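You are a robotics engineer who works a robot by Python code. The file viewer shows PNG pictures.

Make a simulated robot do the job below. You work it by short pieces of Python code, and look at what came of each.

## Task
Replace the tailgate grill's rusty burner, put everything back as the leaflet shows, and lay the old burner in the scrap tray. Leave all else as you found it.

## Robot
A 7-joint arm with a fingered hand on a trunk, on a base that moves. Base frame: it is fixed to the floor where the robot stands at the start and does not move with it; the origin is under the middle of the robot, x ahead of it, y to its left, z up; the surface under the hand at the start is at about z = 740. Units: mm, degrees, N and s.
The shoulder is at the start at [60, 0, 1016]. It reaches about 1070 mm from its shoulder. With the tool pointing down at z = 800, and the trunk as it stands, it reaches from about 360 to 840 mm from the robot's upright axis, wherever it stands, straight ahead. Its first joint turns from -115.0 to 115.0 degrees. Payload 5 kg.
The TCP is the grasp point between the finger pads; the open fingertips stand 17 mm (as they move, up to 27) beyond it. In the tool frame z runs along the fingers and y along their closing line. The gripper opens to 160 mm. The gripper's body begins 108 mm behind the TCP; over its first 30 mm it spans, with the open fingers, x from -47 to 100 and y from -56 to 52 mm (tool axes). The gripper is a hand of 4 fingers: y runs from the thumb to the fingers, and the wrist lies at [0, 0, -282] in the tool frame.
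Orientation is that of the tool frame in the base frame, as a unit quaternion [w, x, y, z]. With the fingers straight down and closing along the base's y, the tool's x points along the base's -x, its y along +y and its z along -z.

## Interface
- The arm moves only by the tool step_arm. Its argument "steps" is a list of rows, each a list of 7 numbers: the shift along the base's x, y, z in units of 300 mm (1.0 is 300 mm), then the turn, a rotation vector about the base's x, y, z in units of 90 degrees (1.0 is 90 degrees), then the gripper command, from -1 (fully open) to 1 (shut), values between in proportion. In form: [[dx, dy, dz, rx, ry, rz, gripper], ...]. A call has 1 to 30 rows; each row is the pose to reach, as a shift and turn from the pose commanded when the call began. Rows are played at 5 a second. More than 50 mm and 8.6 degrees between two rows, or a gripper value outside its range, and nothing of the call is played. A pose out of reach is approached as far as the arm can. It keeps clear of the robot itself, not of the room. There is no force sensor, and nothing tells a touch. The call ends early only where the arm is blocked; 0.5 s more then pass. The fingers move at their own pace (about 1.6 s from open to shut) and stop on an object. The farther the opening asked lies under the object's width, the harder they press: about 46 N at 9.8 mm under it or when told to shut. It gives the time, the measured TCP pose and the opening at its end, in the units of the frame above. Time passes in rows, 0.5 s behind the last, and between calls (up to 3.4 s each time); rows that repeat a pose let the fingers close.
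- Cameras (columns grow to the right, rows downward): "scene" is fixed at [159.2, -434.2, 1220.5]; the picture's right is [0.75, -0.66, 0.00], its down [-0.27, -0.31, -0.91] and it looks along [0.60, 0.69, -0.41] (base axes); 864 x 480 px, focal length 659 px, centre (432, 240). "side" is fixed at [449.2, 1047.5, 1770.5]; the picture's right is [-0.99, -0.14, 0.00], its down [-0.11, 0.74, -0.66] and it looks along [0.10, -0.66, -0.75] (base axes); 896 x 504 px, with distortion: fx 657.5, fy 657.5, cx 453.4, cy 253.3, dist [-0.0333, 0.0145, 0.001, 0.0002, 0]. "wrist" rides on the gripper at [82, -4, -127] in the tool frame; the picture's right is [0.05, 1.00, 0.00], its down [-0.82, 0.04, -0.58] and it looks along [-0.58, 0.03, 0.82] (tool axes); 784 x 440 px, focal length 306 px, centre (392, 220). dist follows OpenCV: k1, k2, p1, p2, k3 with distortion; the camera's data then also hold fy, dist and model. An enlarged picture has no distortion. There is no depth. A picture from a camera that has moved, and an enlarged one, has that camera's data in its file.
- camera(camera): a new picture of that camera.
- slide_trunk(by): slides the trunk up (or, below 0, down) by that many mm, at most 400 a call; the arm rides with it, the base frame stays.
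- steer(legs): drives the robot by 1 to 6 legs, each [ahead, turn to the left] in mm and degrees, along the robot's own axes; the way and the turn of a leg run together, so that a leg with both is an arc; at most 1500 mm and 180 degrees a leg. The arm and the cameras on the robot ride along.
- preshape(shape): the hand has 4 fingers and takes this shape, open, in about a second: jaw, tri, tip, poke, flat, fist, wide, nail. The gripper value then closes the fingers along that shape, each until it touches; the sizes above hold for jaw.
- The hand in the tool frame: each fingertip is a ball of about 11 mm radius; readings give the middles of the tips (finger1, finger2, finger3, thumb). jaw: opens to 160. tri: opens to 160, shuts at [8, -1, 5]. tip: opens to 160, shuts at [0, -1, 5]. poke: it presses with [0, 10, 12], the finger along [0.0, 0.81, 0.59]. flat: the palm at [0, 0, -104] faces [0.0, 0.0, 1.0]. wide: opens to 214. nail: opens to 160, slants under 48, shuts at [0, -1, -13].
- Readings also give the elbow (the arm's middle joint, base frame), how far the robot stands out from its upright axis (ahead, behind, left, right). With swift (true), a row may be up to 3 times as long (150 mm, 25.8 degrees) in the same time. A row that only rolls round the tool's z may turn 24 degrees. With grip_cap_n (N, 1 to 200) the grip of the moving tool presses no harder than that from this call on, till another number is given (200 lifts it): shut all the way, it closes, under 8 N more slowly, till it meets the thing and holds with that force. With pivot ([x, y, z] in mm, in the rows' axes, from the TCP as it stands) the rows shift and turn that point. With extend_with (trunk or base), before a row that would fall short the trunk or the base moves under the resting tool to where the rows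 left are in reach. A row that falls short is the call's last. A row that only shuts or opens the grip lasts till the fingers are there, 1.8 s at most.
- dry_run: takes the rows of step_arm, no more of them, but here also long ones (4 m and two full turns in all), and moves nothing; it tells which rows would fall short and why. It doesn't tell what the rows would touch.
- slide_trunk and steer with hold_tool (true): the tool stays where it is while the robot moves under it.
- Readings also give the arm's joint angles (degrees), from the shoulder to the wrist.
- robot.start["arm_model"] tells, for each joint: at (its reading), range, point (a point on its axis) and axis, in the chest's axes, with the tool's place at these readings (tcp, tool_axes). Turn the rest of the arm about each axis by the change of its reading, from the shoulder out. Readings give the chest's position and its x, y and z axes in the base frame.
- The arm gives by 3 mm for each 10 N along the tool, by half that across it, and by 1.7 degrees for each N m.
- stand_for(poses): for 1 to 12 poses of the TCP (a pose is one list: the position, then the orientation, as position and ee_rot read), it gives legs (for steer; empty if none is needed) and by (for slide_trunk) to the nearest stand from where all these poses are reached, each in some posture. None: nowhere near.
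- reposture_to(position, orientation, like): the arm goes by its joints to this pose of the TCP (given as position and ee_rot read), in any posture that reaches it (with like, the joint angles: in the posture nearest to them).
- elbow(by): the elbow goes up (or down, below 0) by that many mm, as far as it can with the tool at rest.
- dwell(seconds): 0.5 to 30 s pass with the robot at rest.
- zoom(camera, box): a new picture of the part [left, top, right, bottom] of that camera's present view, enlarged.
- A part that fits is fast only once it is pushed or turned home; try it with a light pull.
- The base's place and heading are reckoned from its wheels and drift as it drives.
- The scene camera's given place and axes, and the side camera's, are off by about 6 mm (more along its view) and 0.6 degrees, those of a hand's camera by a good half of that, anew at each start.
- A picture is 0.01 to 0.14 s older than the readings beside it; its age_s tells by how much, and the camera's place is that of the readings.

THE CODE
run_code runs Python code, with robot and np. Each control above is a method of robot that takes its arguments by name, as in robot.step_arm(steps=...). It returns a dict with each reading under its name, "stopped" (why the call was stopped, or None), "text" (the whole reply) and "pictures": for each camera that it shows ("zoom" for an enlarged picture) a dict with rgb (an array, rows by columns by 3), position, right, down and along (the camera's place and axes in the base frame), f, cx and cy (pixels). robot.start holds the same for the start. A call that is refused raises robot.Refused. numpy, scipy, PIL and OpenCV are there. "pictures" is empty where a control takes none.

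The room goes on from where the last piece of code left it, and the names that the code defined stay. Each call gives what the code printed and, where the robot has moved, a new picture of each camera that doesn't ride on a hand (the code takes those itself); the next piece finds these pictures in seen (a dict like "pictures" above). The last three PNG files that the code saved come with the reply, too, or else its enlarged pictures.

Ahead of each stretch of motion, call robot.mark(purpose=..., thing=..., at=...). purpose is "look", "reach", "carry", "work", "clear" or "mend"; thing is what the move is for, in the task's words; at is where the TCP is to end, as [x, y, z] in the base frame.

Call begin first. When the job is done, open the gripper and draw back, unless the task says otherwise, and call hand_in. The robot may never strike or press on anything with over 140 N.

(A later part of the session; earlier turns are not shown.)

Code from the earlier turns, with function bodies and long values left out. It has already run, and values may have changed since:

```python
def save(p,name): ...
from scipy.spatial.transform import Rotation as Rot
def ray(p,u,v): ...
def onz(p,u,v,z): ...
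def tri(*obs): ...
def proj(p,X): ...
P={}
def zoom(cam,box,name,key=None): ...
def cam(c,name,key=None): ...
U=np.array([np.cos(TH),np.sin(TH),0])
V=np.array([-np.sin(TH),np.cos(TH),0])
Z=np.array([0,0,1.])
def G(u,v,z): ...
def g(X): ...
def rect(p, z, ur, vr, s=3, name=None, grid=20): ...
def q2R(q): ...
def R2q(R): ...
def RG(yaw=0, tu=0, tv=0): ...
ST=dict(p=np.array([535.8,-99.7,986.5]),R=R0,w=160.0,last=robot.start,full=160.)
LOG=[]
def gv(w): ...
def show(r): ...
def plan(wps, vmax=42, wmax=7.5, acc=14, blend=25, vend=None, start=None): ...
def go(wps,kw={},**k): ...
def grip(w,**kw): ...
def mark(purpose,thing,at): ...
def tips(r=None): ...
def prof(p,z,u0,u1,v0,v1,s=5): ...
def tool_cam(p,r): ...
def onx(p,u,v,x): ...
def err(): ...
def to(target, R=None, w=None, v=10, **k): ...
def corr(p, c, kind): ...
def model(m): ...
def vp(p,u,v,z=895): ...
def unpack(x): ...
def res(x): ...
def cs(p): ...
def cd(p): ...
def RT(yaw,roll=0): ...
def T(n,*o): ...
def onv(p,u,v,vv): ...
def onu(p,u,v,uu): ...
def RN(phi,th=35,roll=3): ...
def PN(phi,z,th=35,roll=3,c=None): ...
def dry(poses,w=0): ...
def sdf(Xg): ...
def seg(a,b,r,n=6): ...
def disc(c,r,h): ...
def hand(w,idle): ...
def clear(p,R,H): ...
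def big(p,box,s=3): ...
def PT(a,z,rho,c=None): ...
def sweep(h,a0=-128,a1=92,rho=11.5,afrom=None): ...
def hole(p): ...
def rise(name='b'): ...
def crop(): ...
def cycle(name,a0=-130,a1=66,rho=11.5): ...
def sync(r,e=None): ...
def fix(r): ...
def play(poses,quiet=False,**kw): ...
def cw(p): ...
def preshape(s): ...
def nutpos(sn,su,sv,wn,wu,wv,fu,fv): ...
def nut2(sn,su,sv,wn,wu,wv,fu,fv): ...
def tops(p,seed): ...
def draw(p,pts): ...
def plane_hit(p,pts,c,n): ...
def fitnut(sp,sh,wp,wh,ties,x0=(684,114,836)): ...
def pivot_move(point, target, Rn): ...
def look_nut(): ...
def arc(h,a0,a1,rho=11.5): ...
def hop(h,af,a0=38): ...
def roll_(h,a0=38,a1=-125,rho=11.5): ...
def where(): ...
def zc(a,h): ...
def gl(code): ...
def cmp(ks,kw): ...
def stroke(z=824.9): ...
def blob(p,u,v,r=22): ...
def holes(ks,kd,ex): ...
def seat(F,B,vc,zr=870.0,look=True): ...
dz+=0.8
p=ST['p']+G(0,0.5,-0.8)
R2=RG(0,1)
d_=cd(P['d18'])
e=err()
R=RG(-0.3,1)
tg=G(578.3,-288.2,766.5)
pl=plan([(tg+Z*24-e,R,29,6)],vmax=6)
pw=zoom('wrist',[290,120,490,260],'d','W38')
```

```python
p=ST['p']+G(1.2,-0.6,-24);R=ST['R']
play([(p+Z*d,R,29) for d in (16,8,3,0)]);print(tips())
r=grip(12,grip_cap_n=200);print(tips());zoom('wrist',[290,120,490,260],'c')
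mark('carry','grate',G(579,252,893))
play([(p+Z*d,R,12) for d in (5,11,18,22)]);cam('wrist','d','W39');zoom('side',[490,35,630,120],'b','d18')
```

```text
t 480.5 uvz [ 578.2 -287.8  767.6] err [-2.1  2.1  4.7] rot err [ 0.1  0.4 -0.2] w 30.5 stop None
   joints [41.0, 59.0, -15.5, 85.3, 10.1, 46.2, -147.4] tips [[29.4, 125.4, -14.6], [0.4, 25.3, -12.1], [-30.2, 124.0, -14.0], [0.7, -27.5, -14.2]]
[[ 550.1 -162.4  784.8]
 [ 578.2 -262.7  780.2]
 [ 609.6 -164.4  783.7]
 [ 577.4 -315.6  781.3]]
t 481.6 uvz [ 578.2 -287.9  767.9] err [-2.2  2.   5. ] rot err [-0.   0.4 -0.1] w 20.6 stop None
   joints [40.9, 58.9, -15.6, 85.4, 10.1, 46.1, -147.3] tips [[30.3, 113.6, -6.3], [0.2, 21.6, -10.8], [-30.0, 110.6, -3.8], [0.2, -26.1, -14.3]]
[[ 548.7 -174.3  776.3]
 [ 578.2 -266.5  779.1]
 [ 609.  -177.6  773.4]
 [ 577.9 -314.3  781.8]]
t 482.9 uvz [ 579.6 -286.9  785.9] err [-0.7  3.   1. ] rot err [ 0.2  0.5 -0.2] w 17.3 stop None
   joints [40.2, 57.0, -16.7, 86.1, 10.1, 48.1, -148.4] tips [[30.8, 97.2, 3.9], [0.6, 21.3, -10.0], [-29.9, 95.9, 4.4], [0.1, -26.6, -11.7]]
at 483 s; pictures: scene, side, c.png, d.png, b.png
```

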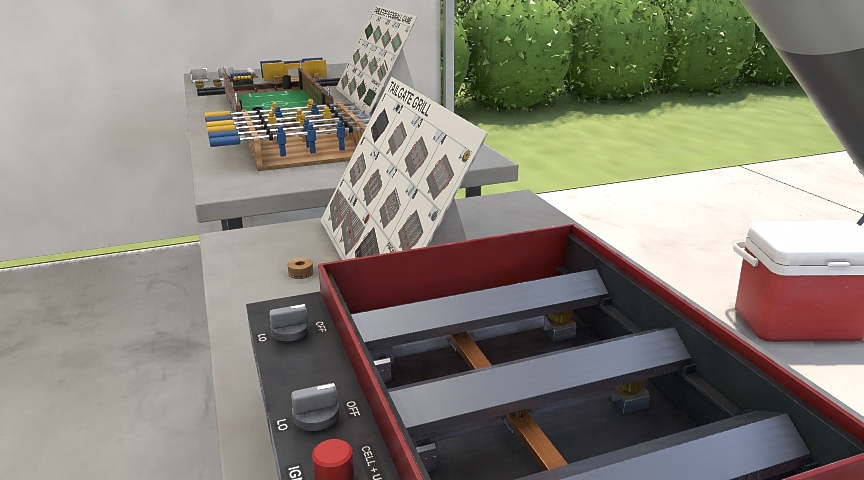

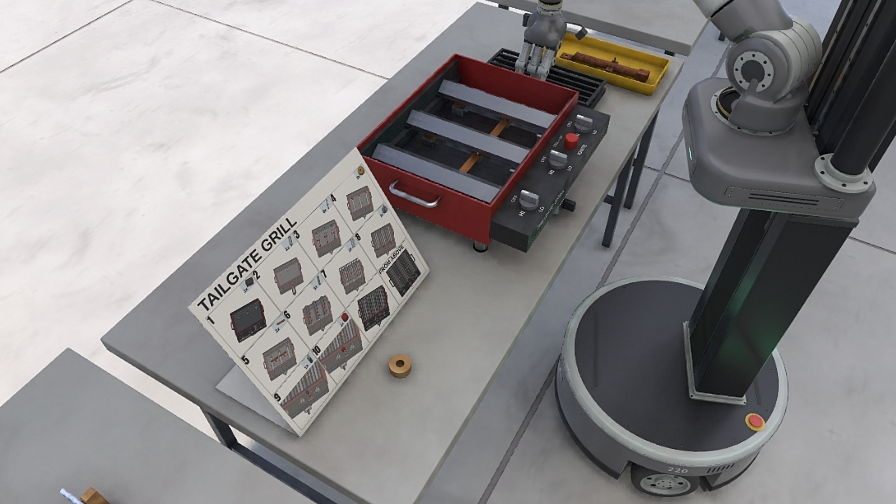

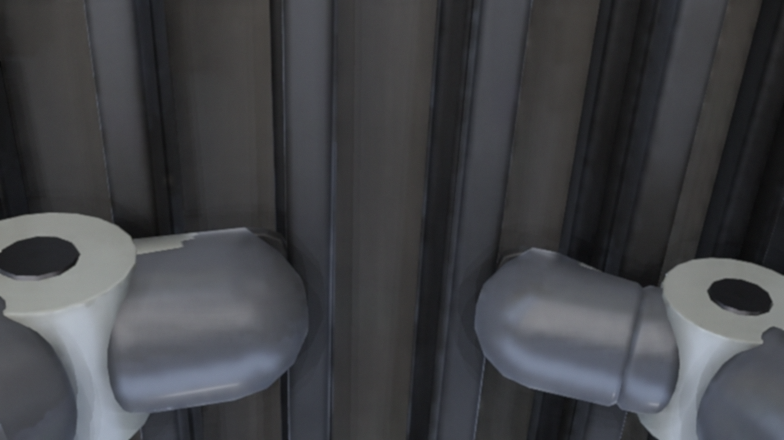

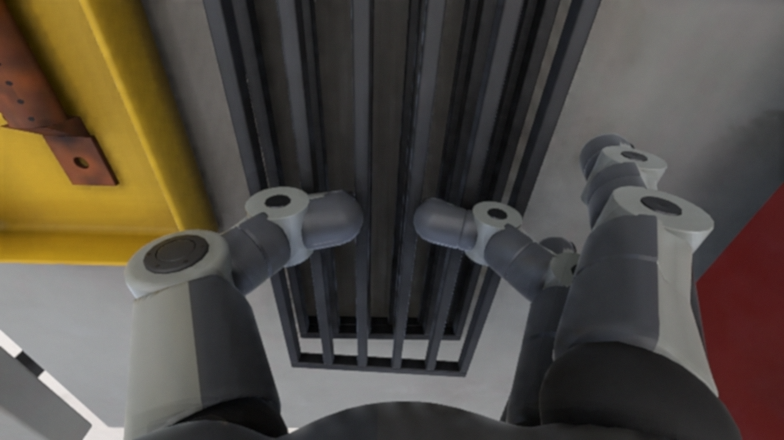

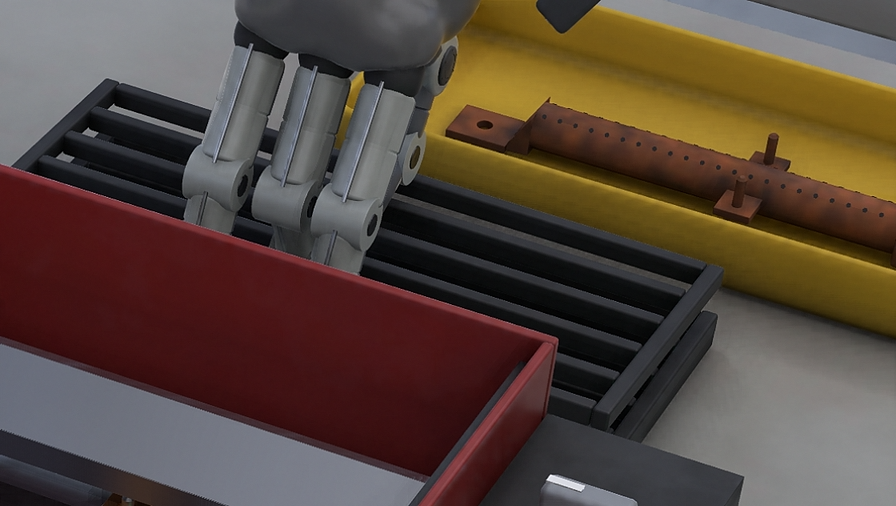

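```python
for r in LOG:
    x=g(r['position'])
    if 9<r['t']<35: print(r['t'],x.round(1),'roll',np.degrees((q2R(r['ee_rot'])).apply([0,1,0])[2]).round(1),r['fingertips'][0],r['fingertips'][2],tips(r)[[0,2],2].round(1))
e=G(-1.2,1.8,1.2);R=RG(0,1)
play(plan([(G(579,-286,936),R,12,26),(G(579,254.5,936)-e,R,12,36),(G(579,254.5,914)-e,R,12,10)],vmax=36,acc=8,blend=20))
zoom('scene',[310,200,650,389],'a','s21');zoom('side',[350,110,530,230],'b','d15');cam('wrist','d','W32')
```

```text
9.8 [578.9 112.3 892.7] roll 1.7 [30.6, 122.7, -13.2] [-30.1, 125.7, -14.8] [909.6 911.2]
10.9 [579.  111.9 892.8] roll 1.7 [29.9, 112.6, -5.1] [-29.7, 111.8, -4.7] [901.3 900.8]
12.2 [579.3 113.4 912.1] roll 1.8 [30.6, 99.4, 3.7] [-29.1, 100.5, 1.8] [911.7 913.5]
17.4 [ 578.9 -294.   880.3] roll 1.9 [29.6, 94.2, 5.2] [-30.4, 94.0, 4.2] [878.2 879.2]
19.8 [ 579.1 -291.2  750.2] roll 2.2 [30.6, 94.9, 4.1] [-30.2, 95.3, 5.1] [749.8 748.7]
21.3 [ 579.1 -290.6  749.7] roll 1.9 [30.0, 123.3, -13.5] [-30.8, 124.1, -13.5] [767.2 767.2]
25.1 [578.2 -24.1 909.9] roll 1.9 [29.8, 123.9, -15.4] [-29.9, 123.3, -15.9] [929.3 929.8]
26.0 [579.4 -28.6 894.6] roll 1.4 [29.8, 123.9, -15.4] [-29.9, 123.3, -15.9] [913.  913.6]
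26.9 [579.6 -29.  894.4] roll 1.5 [29.8, 113.7, -5.7] [-30.2, 112.5, -6.7] [903.1 904.2]
28.2 [580.1 -26.7 912.4] roll 1.9 [29.9, 99.6, 1.9] [-29.8, 98.9, 1.7] [913.7 914. ]
33.4 [ 578.6 -290.3  758.9] roll 1.9 [29.6, 95.3, 5.1] [-30.1, 95.6, 5.3] [756.9 756.7]
34.6 [ 579.1 -290.3  758.9] roll 1.9 [29.9, 108.0, -1.9] [-30.2, 108.4, -1.9] [764.3 764.4]
t 488.7 uvz [578.  254.9 916.2] err [-2.2  2.2  3.4] rot err [0.2 0.5 0.1] w 17.2 stop None
   joints [-15.6, 39.1, -17.7, 97.1, 2.8, 54.1, -93.7] tips [[30.8, 97.2, 3.9], [0.6, 21.3, -10.0], [-30.3, 93.8, 5.2], [0.1, -26.6, -11.7]]
at 489 s; pictures: scene, side, a.png, b.png, d.png
```

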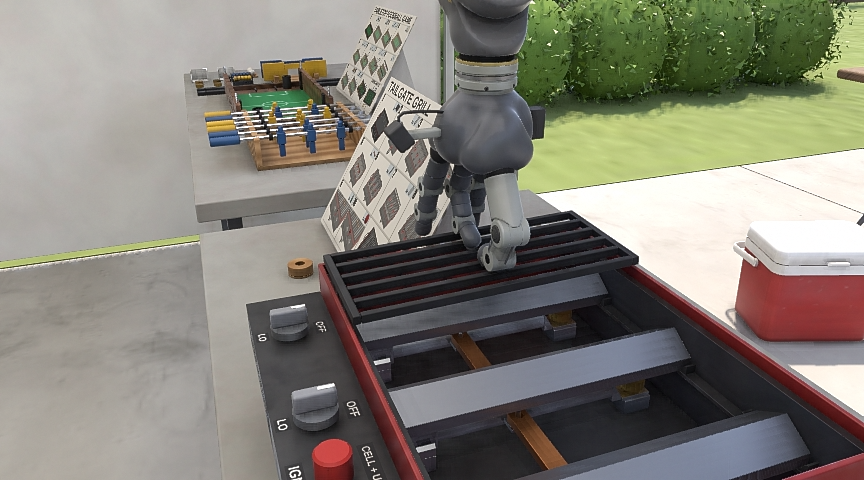

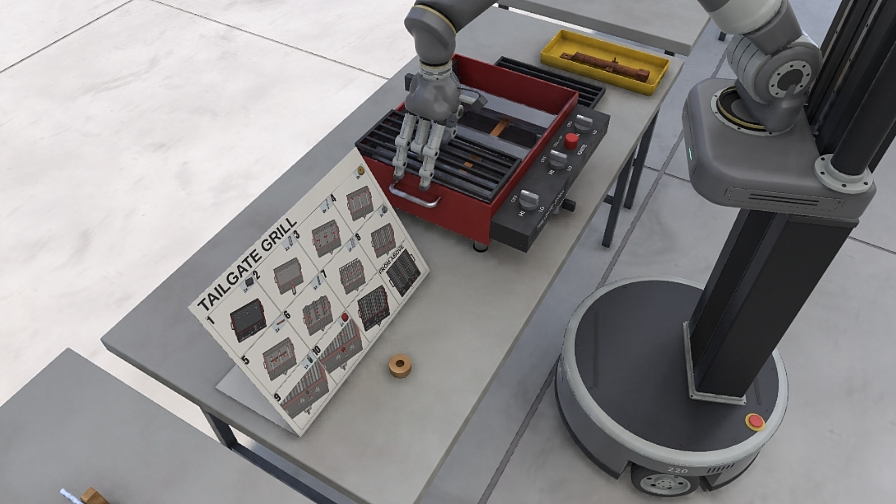

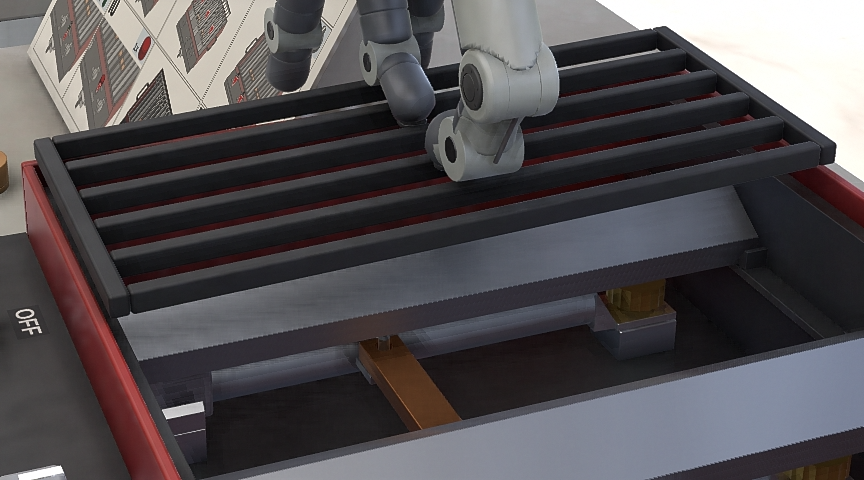

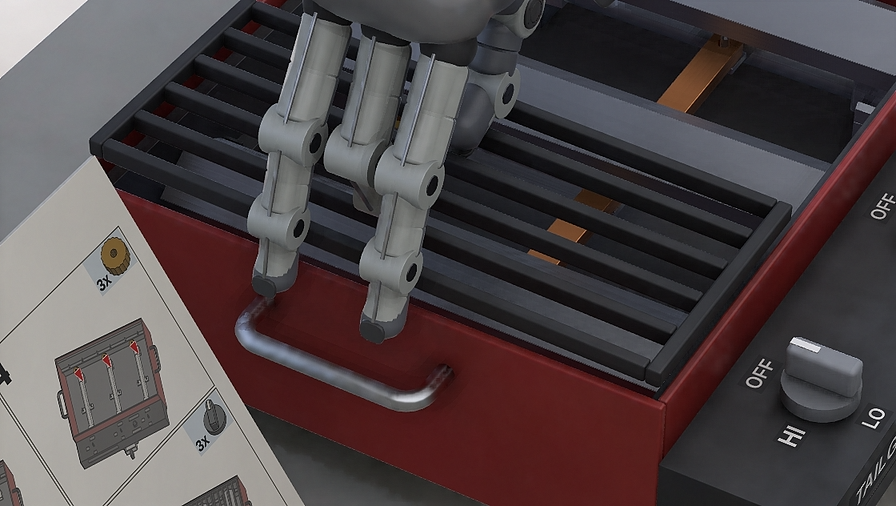

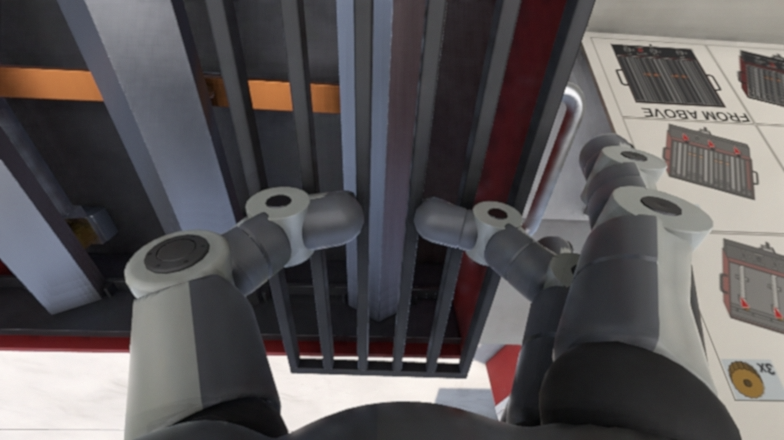

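```python
s_=cs(P['s21']);d_=cd(P['d15'])
FL=T('FL',(s_,34,140),(d_,661,375));FR=T('FR',(s_,109,298),(d_,792,206));BL=T('BL',(s_,668,27),(d_,90,140))
print(np.linalg.norm(FL-FR),np.linalg.norm(FL-BL),(FR+BL)/2)
T('box FL outer',(s_,23,164),(d_,666,404))
zoom('scene',[310,240,382,280],'a','s22');zoom('side',[465,165,515,215],'b','d16')
```

```text
FL [422.1 322.3 908.3] [0.1, 0.1]
FR [422.2 185.9 905.7] [0.2, 0.2]
BL [733.2 321.4 917.5] [0.1, 0.1]
136.45333444411742 311.25870745188473 [577.7 253.6 911.6]
box FL outer [417.  326.1 895.9] [0.2, 0.2]
at 489 s; pictures: a.png, b.png
```

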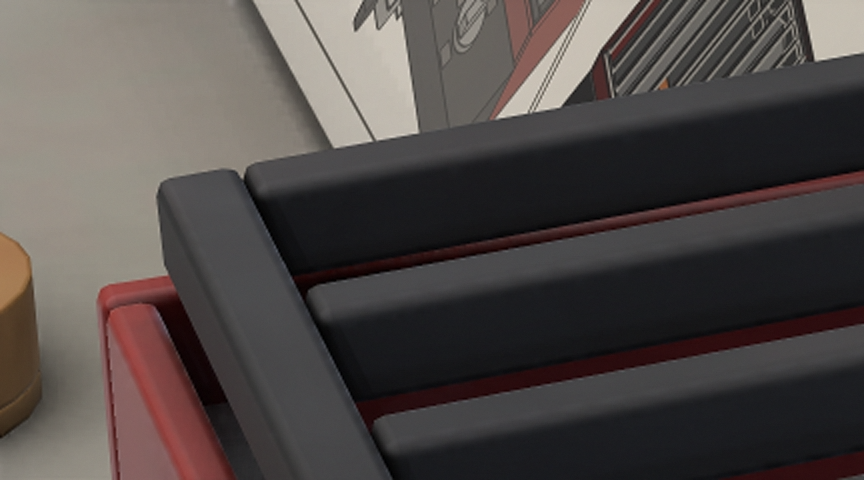

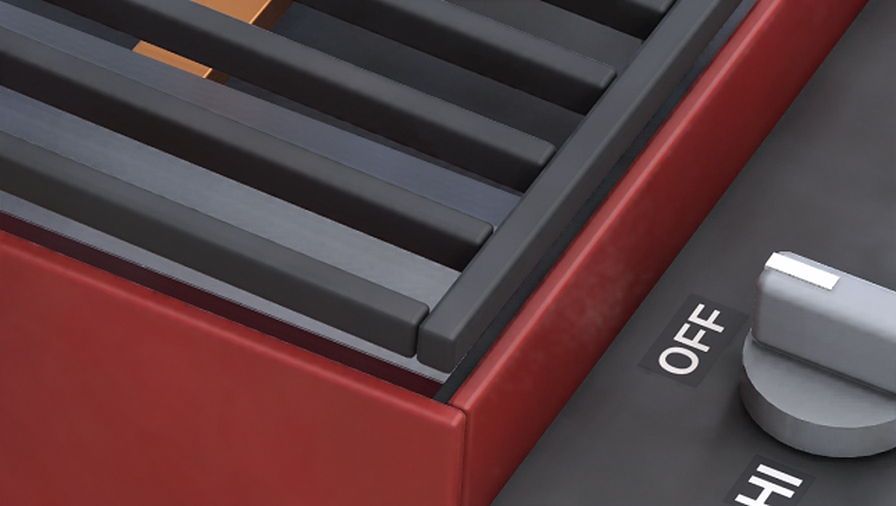

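```python
def seatg(FL,FR,BL,vc,uc=578.8,zt=895):
    c=(FR+BL)/2;a=BL-FL;b=FL-FR
    yw=np.degrees(np.arctan2(a[1],a[0]));pt=np.degrees(np.arctan2(a[2],a[0]));rl=np.degrees(np.arctan2(b[2],b[1]))
    print('centre',c,'yaw %.2f pitch %.2f roll %.2f'%(yw,pt,rl))
    R=Rot.from_rotvec(U*np.radians(-rl))*Rot.from_rotvec(V*np.radians(pt))*Rot.from_rotvec(Z*np.radians(-yw))*ST['R']
    return ST['p']+G(uc-c[0],vc-c[1],0),R,zt-c[2]
p,R,dz=seatg(FL,FR,BL,252.6)
play([(p,R,12)]+[(p+Z*dz*f,R,12) for f in (0.25,0.55,0.82,1.0)]+[(p+Z*(dz-1.2),R,12)])
zoom('scene',[310,210,650,399],'a','s21');zoom('side',[350,115,530,235],'b','d15')
print(proj(cs(P['s21']),[G(423.2,321,895),G(423.2,184.5,895),G(734.4,321,895),G(734.4,184.5,895)]))
```

```text
centre [577.7 253.6 911.6] yaw -0.16 pitch 1.69 roll 1.10
t 490.2 uvz [579.  255.2 897.4] err [-2.3  3.5  2.4] rot err [ 0.1  0.2 -0.2] w 17.3 stop None
   joints [-15.1, 42.0, -17.3, 95.0, 2.2, 55.1, -93.6] tips [[30.8, 97.2, 3.9], [0.6, 21.3, -10.0], [-30.3, 93.8, 5.2], [0.1, -26.6, -11.7]]
[[ 39.1 143.3]
 [114.7 299.1]
 [666.7  44.5]
 [836.5 162.6]]
at 490 s; pictures: scene, side, a.png, b.png
```

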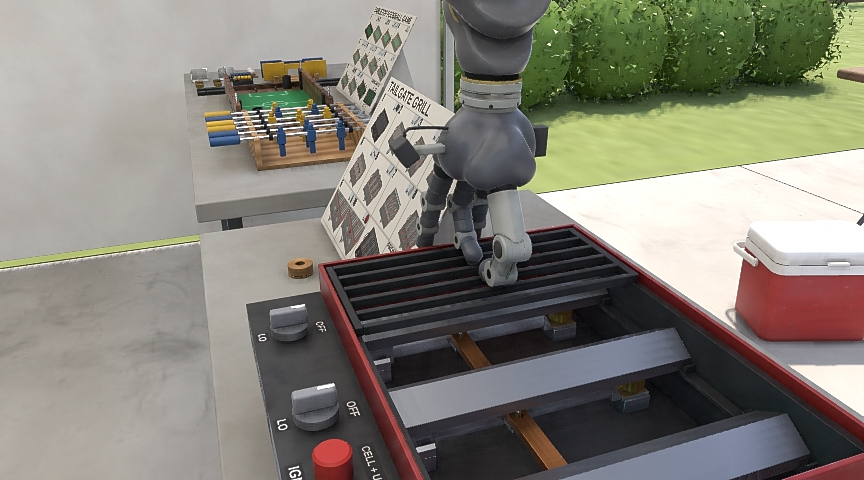

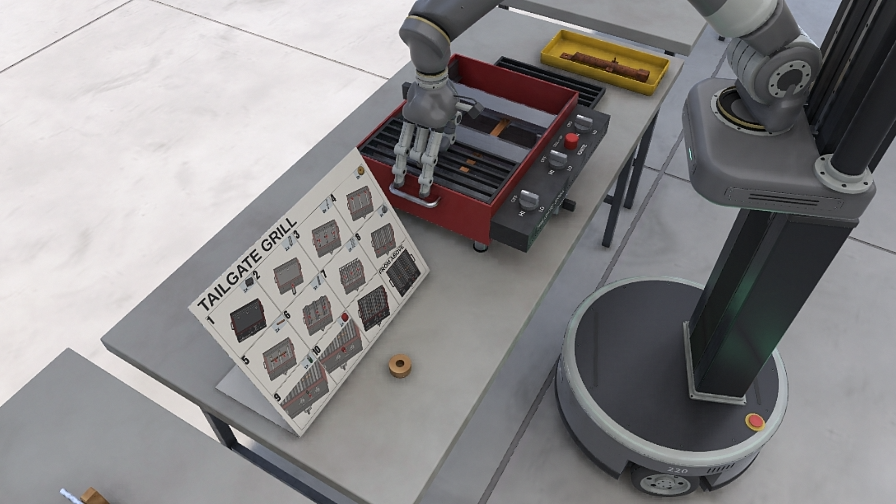

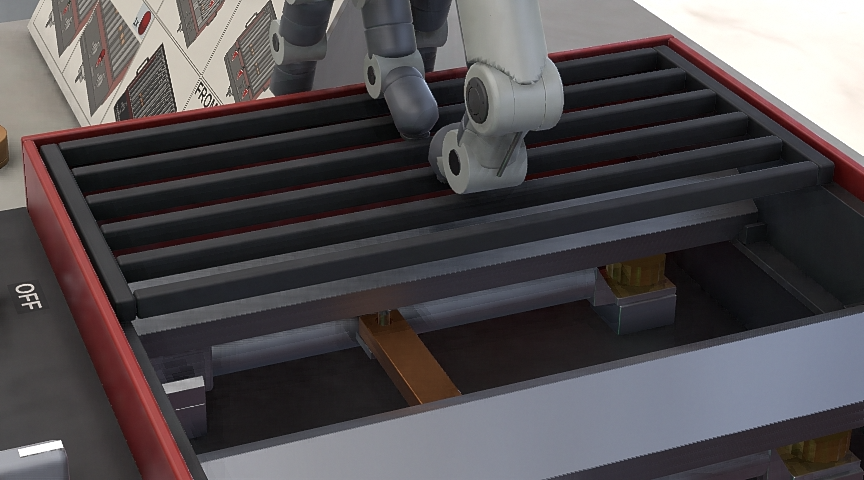

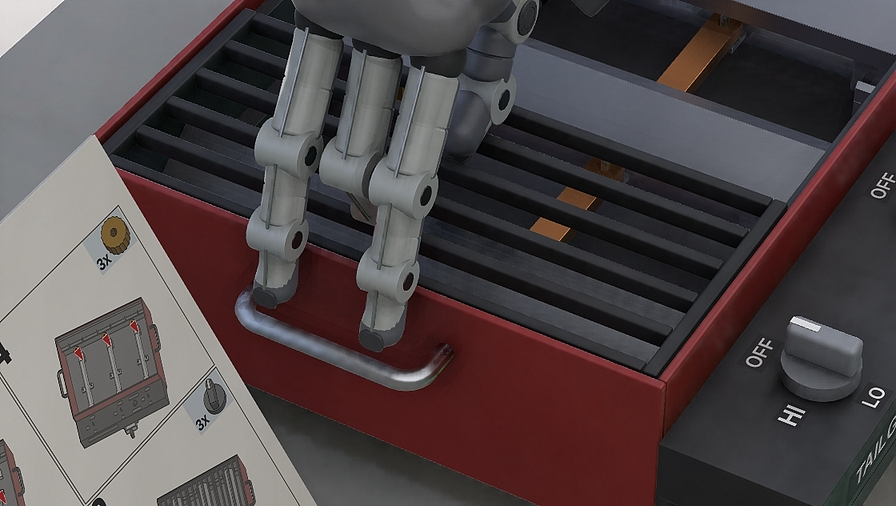

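```python
p=ST['p'].copy();R=ST['R']
mark('clear','grate',G(579,253,935))
play([(p,R,30)],quiet=True)
e=G(-1.7,2,2.3);R2=RG(-0.3,1)
mark('reach','grate',G(578,-287,757))
play(plan([(p+G(0,0,42),RG(0,1),30,22),(G(579,-280,938),R2,30),(G(578,-287,795)-e,R2,30)],blend=30))
pw=cam('wrist','d','W37');rect(cw(pw),757,(480,760),(-380,-200),3.5,'e',10)
pw=zoom('wrist',[290,100,490,240],'d','W38');rect(cw(pw),757,(540,660),(-340,-240),8,'c',10)
zoom('scene',[310,210,650,399],'a','s21')
```

```text
t 496.1 uvz [ 578.3 -287.8  792.7] err [-1.4  1.2  0. ] rot err [-0.1  0.3  0. ] w 30.5 stop None
   joints [39.9, 56.2, -17.2, 86.7, 10.2, 48.2, -148.7] tips [[30.1, 124.6, -14.5], [0.1, 26.0, -11.9], [-30.0, 123.5, -14.2], [-0.2, -28.2, -14.1]]
at 496 s; pictures: scene, side, d.png, c.png, a.png
```

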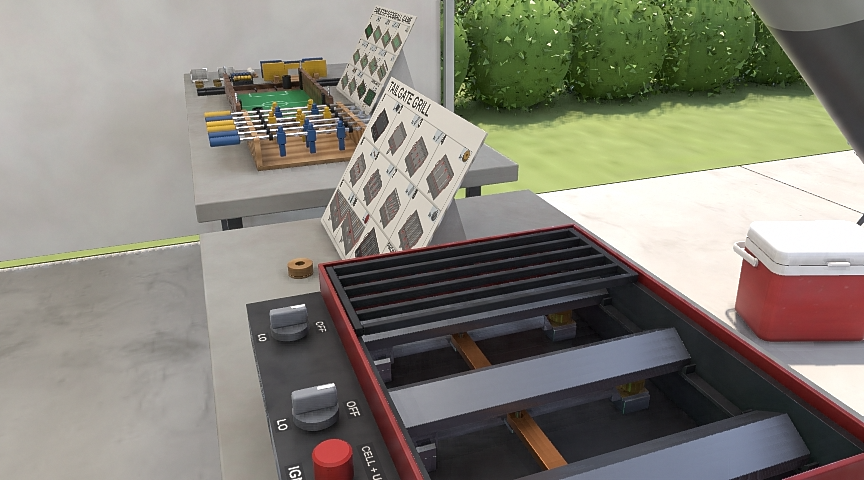

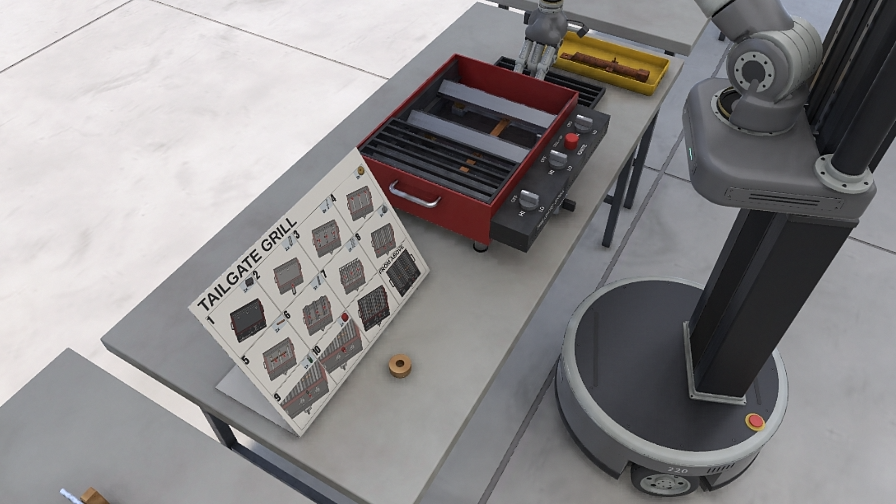

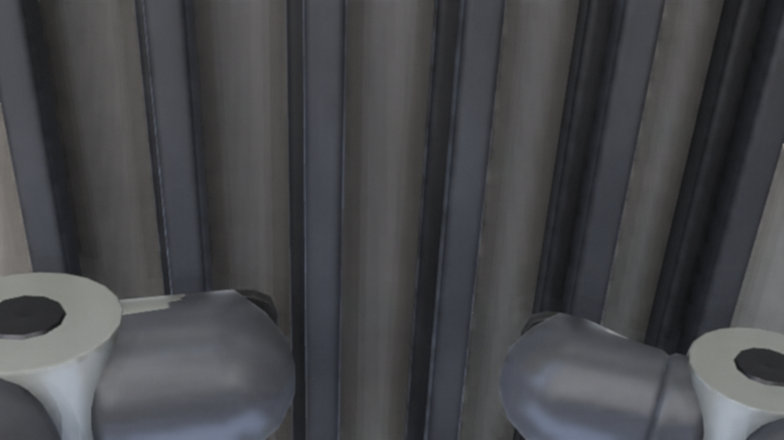

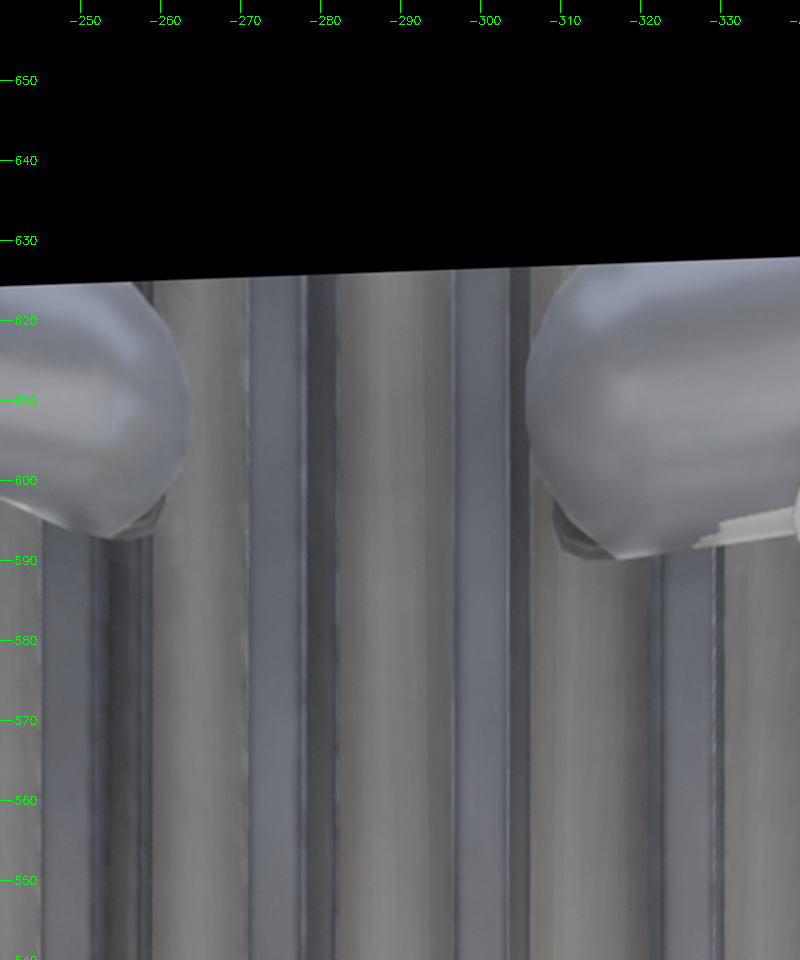

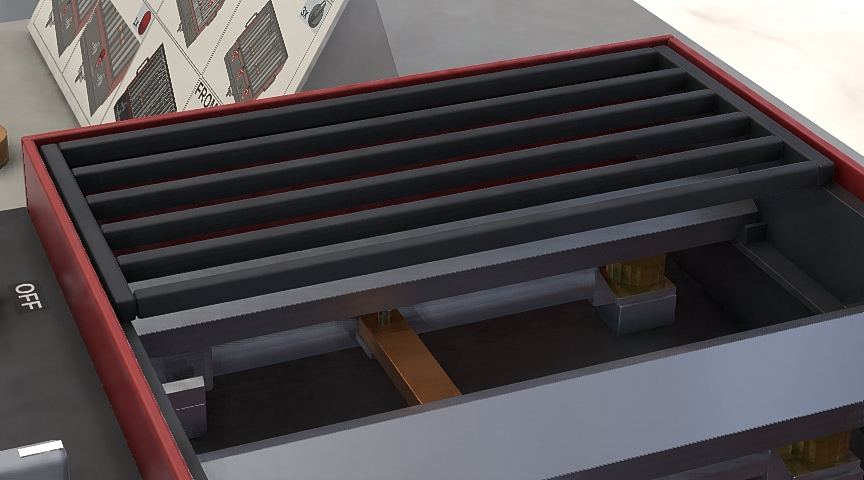

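```python
R=RG(0,1);p=G(578.8,-288.6,752.6)
play([(p+Z*d,R,29) for d in (31,19,9,3,0)]);print(tips())
r=grip(12,grip_cap_n=200)
mark('carry','grate',G(579,-28,895))
r=play([(p+Z*d,R,12) for d in (5,11,18,22)]);cam('wrist','c','W39')
```

```text
t 497.5 uvz [ 576.3 -286.9  756.1] err [-2.5  1.7  3.5] rot err [-0.2  0.3 -0.3] w 29.6 stop None
   joints [40.8, 59.9, -15.8, 85.5, 11.5, 44.8, -147.9] tips [[30.1, 124.6, -14.5], [0.1, 25.7, -11.9], [-30.0, 123.5, -14.2], [-0.2, -28.2, -14.1]]
[[ 546.9 -162.4  772.4]
 [ 576.4 -261.4  768.3]
 [ 607.  -163.8  771.8]
 [ 576.4 -315.3  769.8]]
t 498.6 uvz [ 577.4 -287.9  756.1] err [-1.4  0.7  3.5] rot err [-0.3  0.2 -0.2] w 21.0 stop None
   joints [40.8, 59.9, -15.9, 85.4, 11.4, 44.8, -147.9] tips [[30.3, 111.4, -5.2], [-0.3, 23.3, -11.3], [-29.9, 106.8, -0.3], [-0.3, -25.5, -13.4]]
t 499.9 uvz [ 577.7 -287.   778.2] err [-1.1  1.6  3.6] rot err [-0.   0.4 -0.4] w 17.5 stop None
   joints [40.6, 57.5, -16.1, 86.4, 10.2, 46.6, -147.9] tips [[30.0, 95.2, 4.9], [0.2, 20.8, -9.7], [-30.1, 108.1, -1.0], [-0.2, -26.2, -12.4]]
at 500 s; pictures: scene, side, c.png
```

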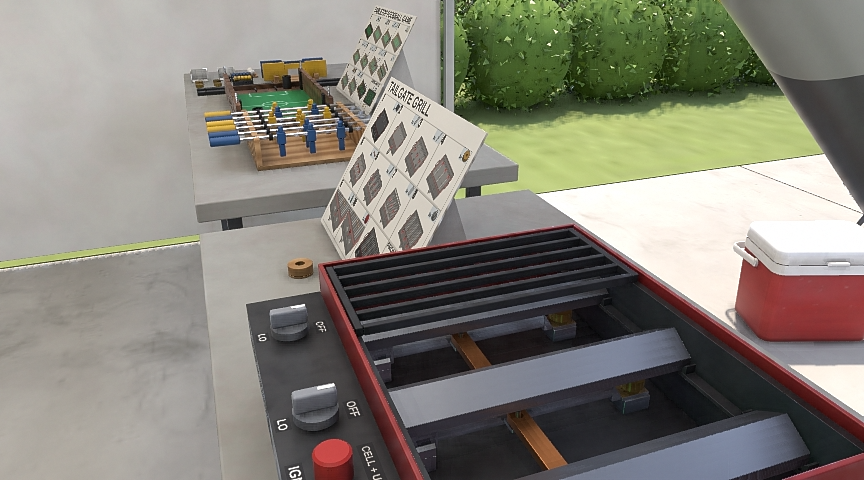

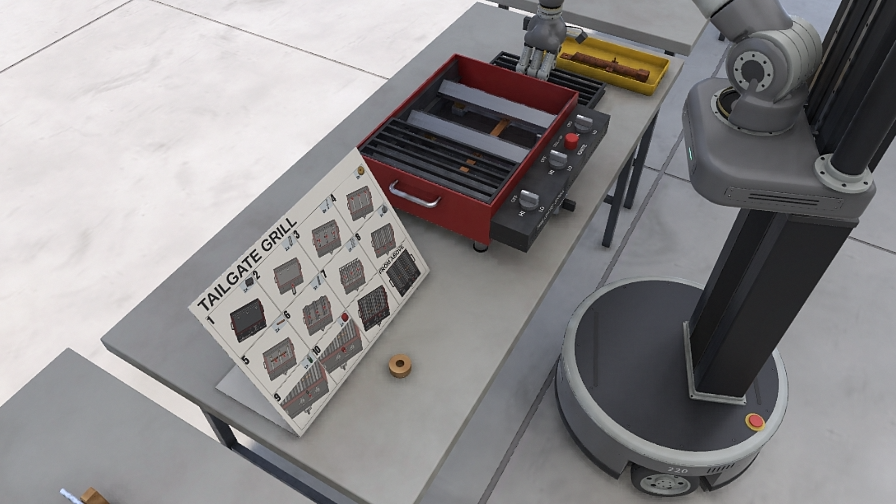

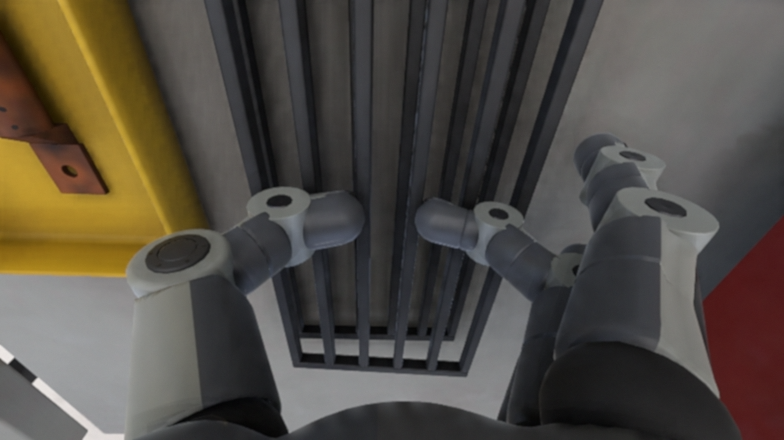

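```python
e=G(-1.5,1.8,2.8);R=RG(0.1,0,1.6)
play(plan([(G(579,-286,938),RG(0,1),12,26),(G(579.5,-26,938)-e,R,12,34),(G(579.5,-26,915)-e,R,12,10)],vmax=34,acc=8,blend=20))
zoom('scene',[370,300,864,480],'a','s21');zoom('side',[420,40,600,160],'b','d15');cam('wrist','d','W32')
```

```text
t 504.2 uvz [580.8 -26.  913.6] err [-0.2  1.8  1.4] rot err [ 0.2  0.2 -0.2] w 17.4 stop None
   joints [9.2, 36.0, -21.5, 104.4, 4.1, 52.4, -123.2] tips [[30.0, 95.2, 4.9], [0.2, 20.8, -9.7], [-30.1, 108.1, -1.0], [-0.2, -26.2, -12.4]]
at 504 s; pictures: scene, side, a.png, b.png, d.png
```

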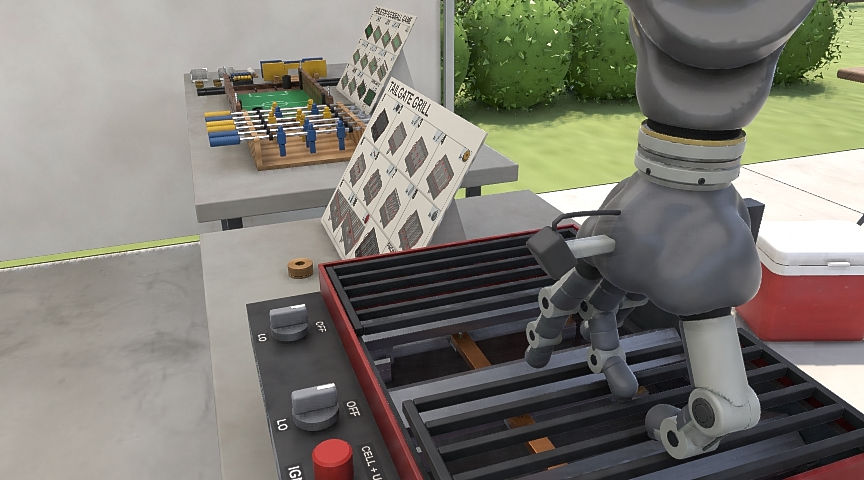

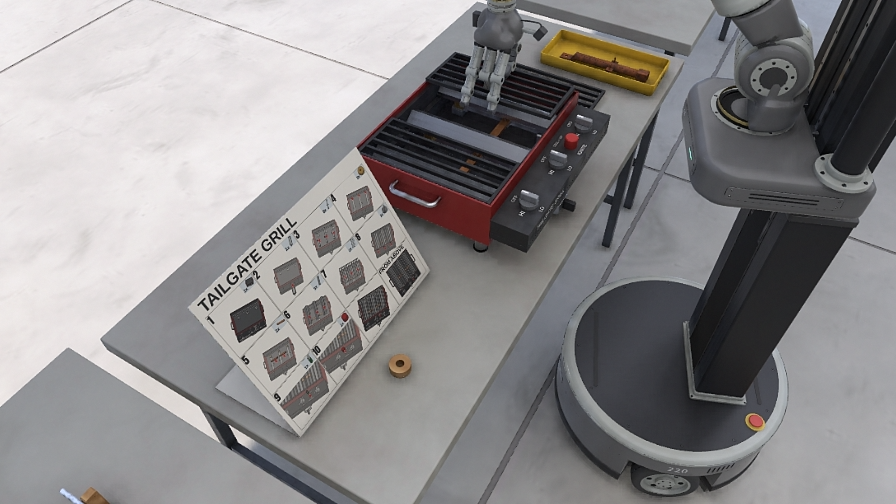

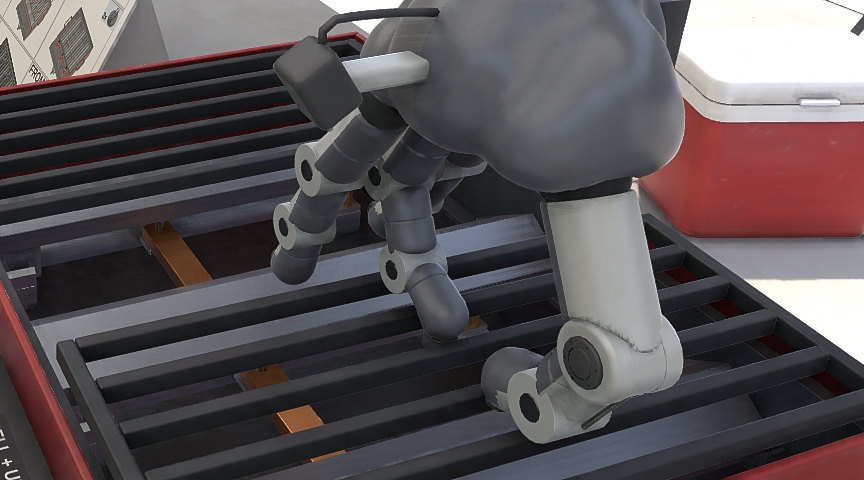

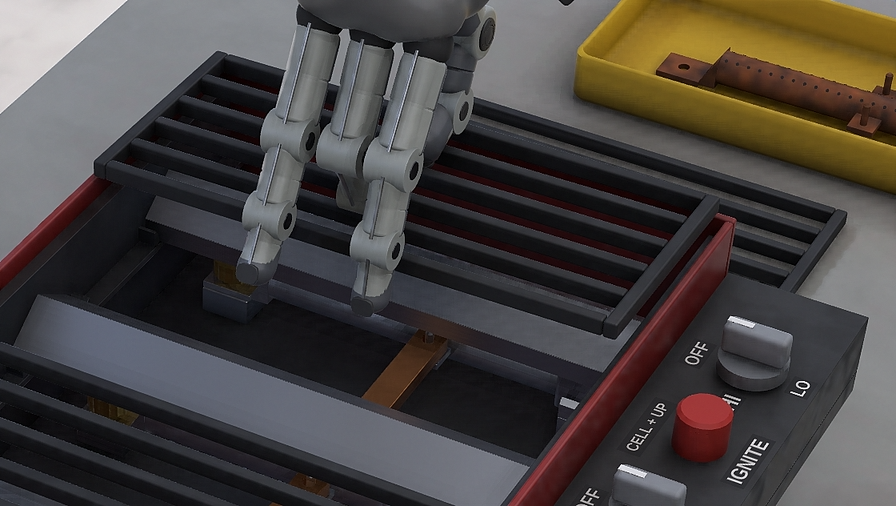

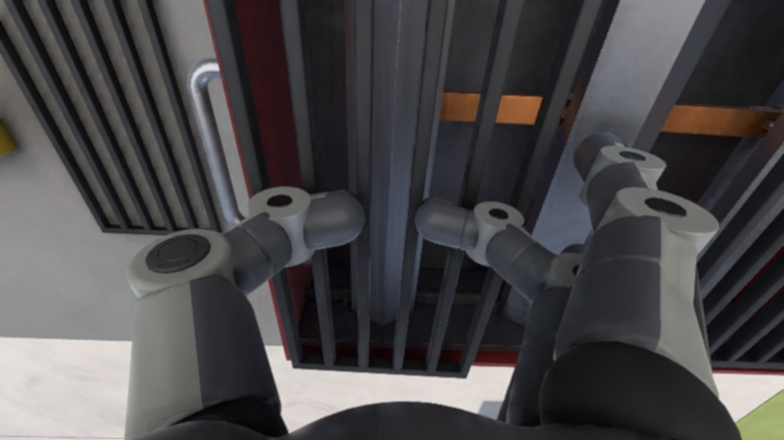

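```python
s_=cs(P['s21']);d_=cd(P['d15'])
FL=T('FL',(s_,56,343),(d_,617,326));BL=T('BL',(s_,651,213),(d_,94,163))
o,d=ray(d_,719,199);ts=np.arange(1000,2500,0.1);Xs=o+ts[:,None]*d;Xg=np.c_[Xs@U,Xs@V,Xs[:,2]]
FR=Xg[np.argmin(abs(np.linalg.norm(Xg-FL,axis=1)-136.5)+1e3*(Xg[:,1]>FL[1])+1e3*(abs(Xg[:,2]-FL[2])>30))];print('FR',FR)
print('box FR outer',g(onz(d_,735,220,896)))
for q in ((757,468),(863,447)): print('rim right',g(onz(s_,*q,896)))
p,R,dz=seatg(FL,FR,BL,-27.3,zt=894.2);print(g(p-ST['p']),dz)
```

```text
FL [424.3  42.3 914.2] [0.1, 0.1]
BL [735.4  42.2 909.6] [0.8, 0.8]
FR [424.7 -94.1 909. ]
box FR outer [415.5 -98.8 896. ]
rim right [657.3 -99.2 896. ]
rim right [ 704.7 -104.9  896. ]
centre [580.  -25.9 909.3] yaw -0.02 pitch -0.84 roll 2.17
[-1.2 -1.4  0. ] -15.129404742894849
at 504 s; pictures: none, as the robot has not moved
```

```python
R=Rot.from_rotvec(U*np.radians(0.7))*R;p=p+G(0.2,0.3,0)
play([(p,R,12)]+[(p+Z*dz*f,R,12) for f in (0.25,0.55,0.82,1.0)]+[(p+Z*(dz-1.5),R,12)])
zoom('scene',[370,300,864,480],'a','s21');zoom('side',[420,45,600,165],'b','d15')
print(proj(cd(P['d15']),[G(423.2,41,894.2),G(423.2,-95.5,894.2),G(734.4,41,894.2),G(734.4,-95.5,894.2)]))
```

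```text
t 505.5 uvz [579.6 -27.4 899.3] err [-0.3  1.4  3.7] rot err [ 0.3  0.4 -0.2] w 17.4 stop None
   joints [8.5, 37.0, -21.6, 105.6, 4.8, 48.5, -121.2] tips [[30.0, 95.2, 4.9], [-0.8, 20.9, -10.5], [-30.1, 108.1, -1.0], [-0.2, -26.2, -12.4]]
[[615.9 336.3]
 [719.  200.9]
 [ 97.1 164.4]
 [219.2  46.3]]
at 506 s; pictures: scene, side, a.png, b.png
```

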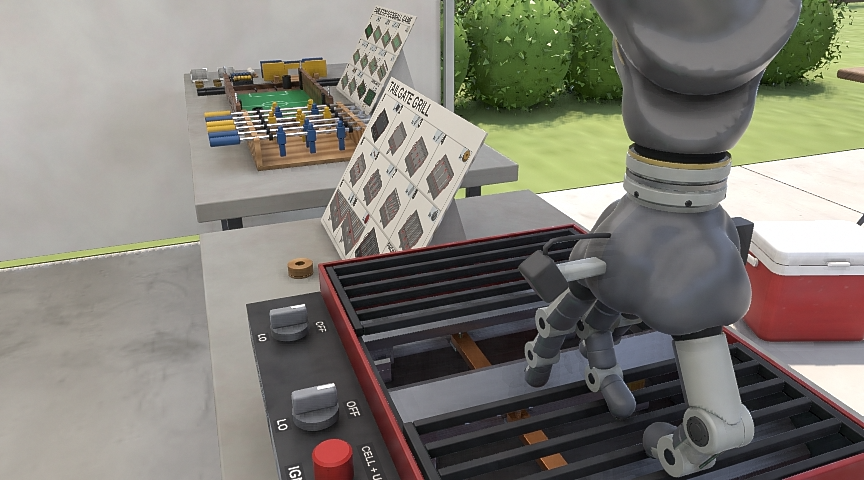

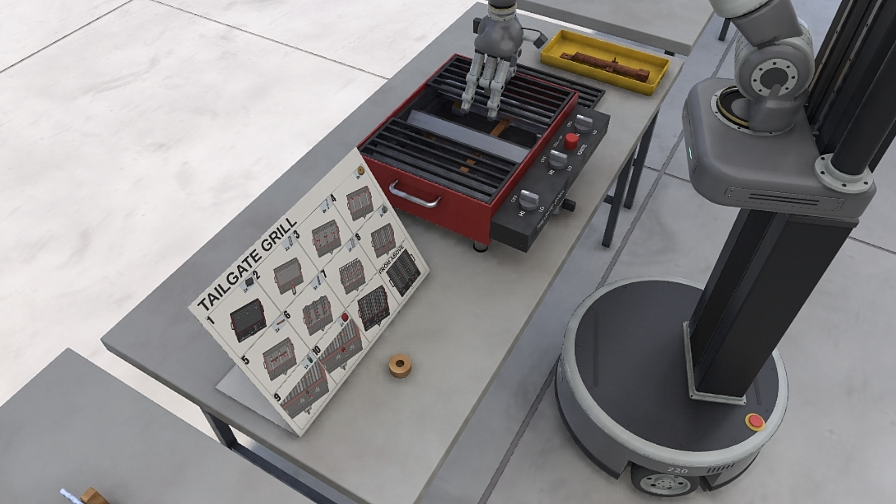

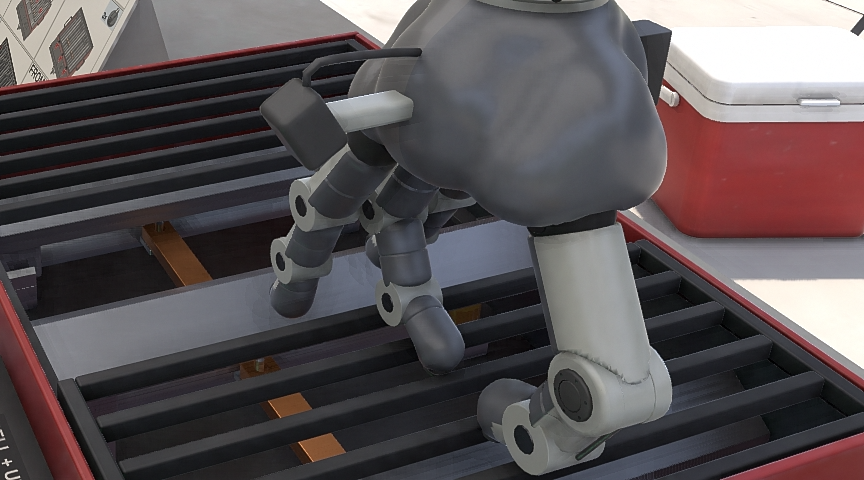

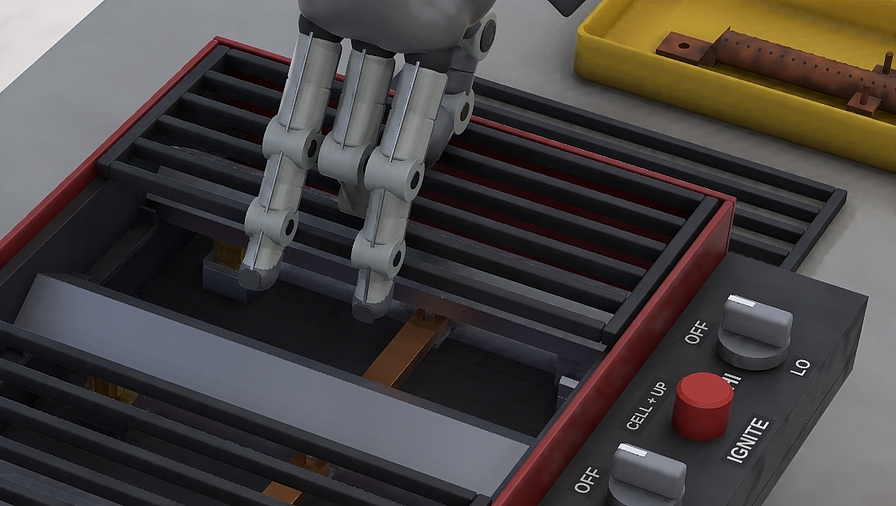

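```python
p=ST['p']+G(0,0,-1);R=ST['R']
mark('clear','grate',G(579,-27,935))
play([(p,R,12),(p,R,30)],quiet=True)
e=G(-1.7,1.5,1.5);R2=RG(0,1)
mark('reach','grate',G(577.5,-287,747))
play(plan([(p+G(0,0,42),RG(0,1),30,22),(G(579,-280,938),R2,30),(G(577.5,-287,785)-e,R2,30)],blend=30))
pw=cam('wrist','d','W37');rect(cw(pw),747,(480,760),(-380,-200),3.5,'e',10)
pw=zoom('wrist',[290,100,490,240],'d','W38');rect(cw(pw),747,(540,660),(-340,-240),8,'c',10)
zoom('scene',[330,260,864,480],'a','s21');zoom('side',[380,45,600,195],'b','d15')
```

```text
t 510.4 uvz [ 577.4 -286.   786.2] err [-1.8  2.5  2.7] rot err [-0.1  0.5  0.1] w 30.6 stop None
   joints [39.9, 56.8, -16.8, 86.5, 10.2, 47.5, -148.5] tips [[30.3, 124.5, -15.1], [-0.4, 26.3, -10.9], [-30.1, 124.4, -15.1], [0.2, -28.3, -13.5]]
at 510 s; pictures: scene, side, c.png, a.png, b.png
```

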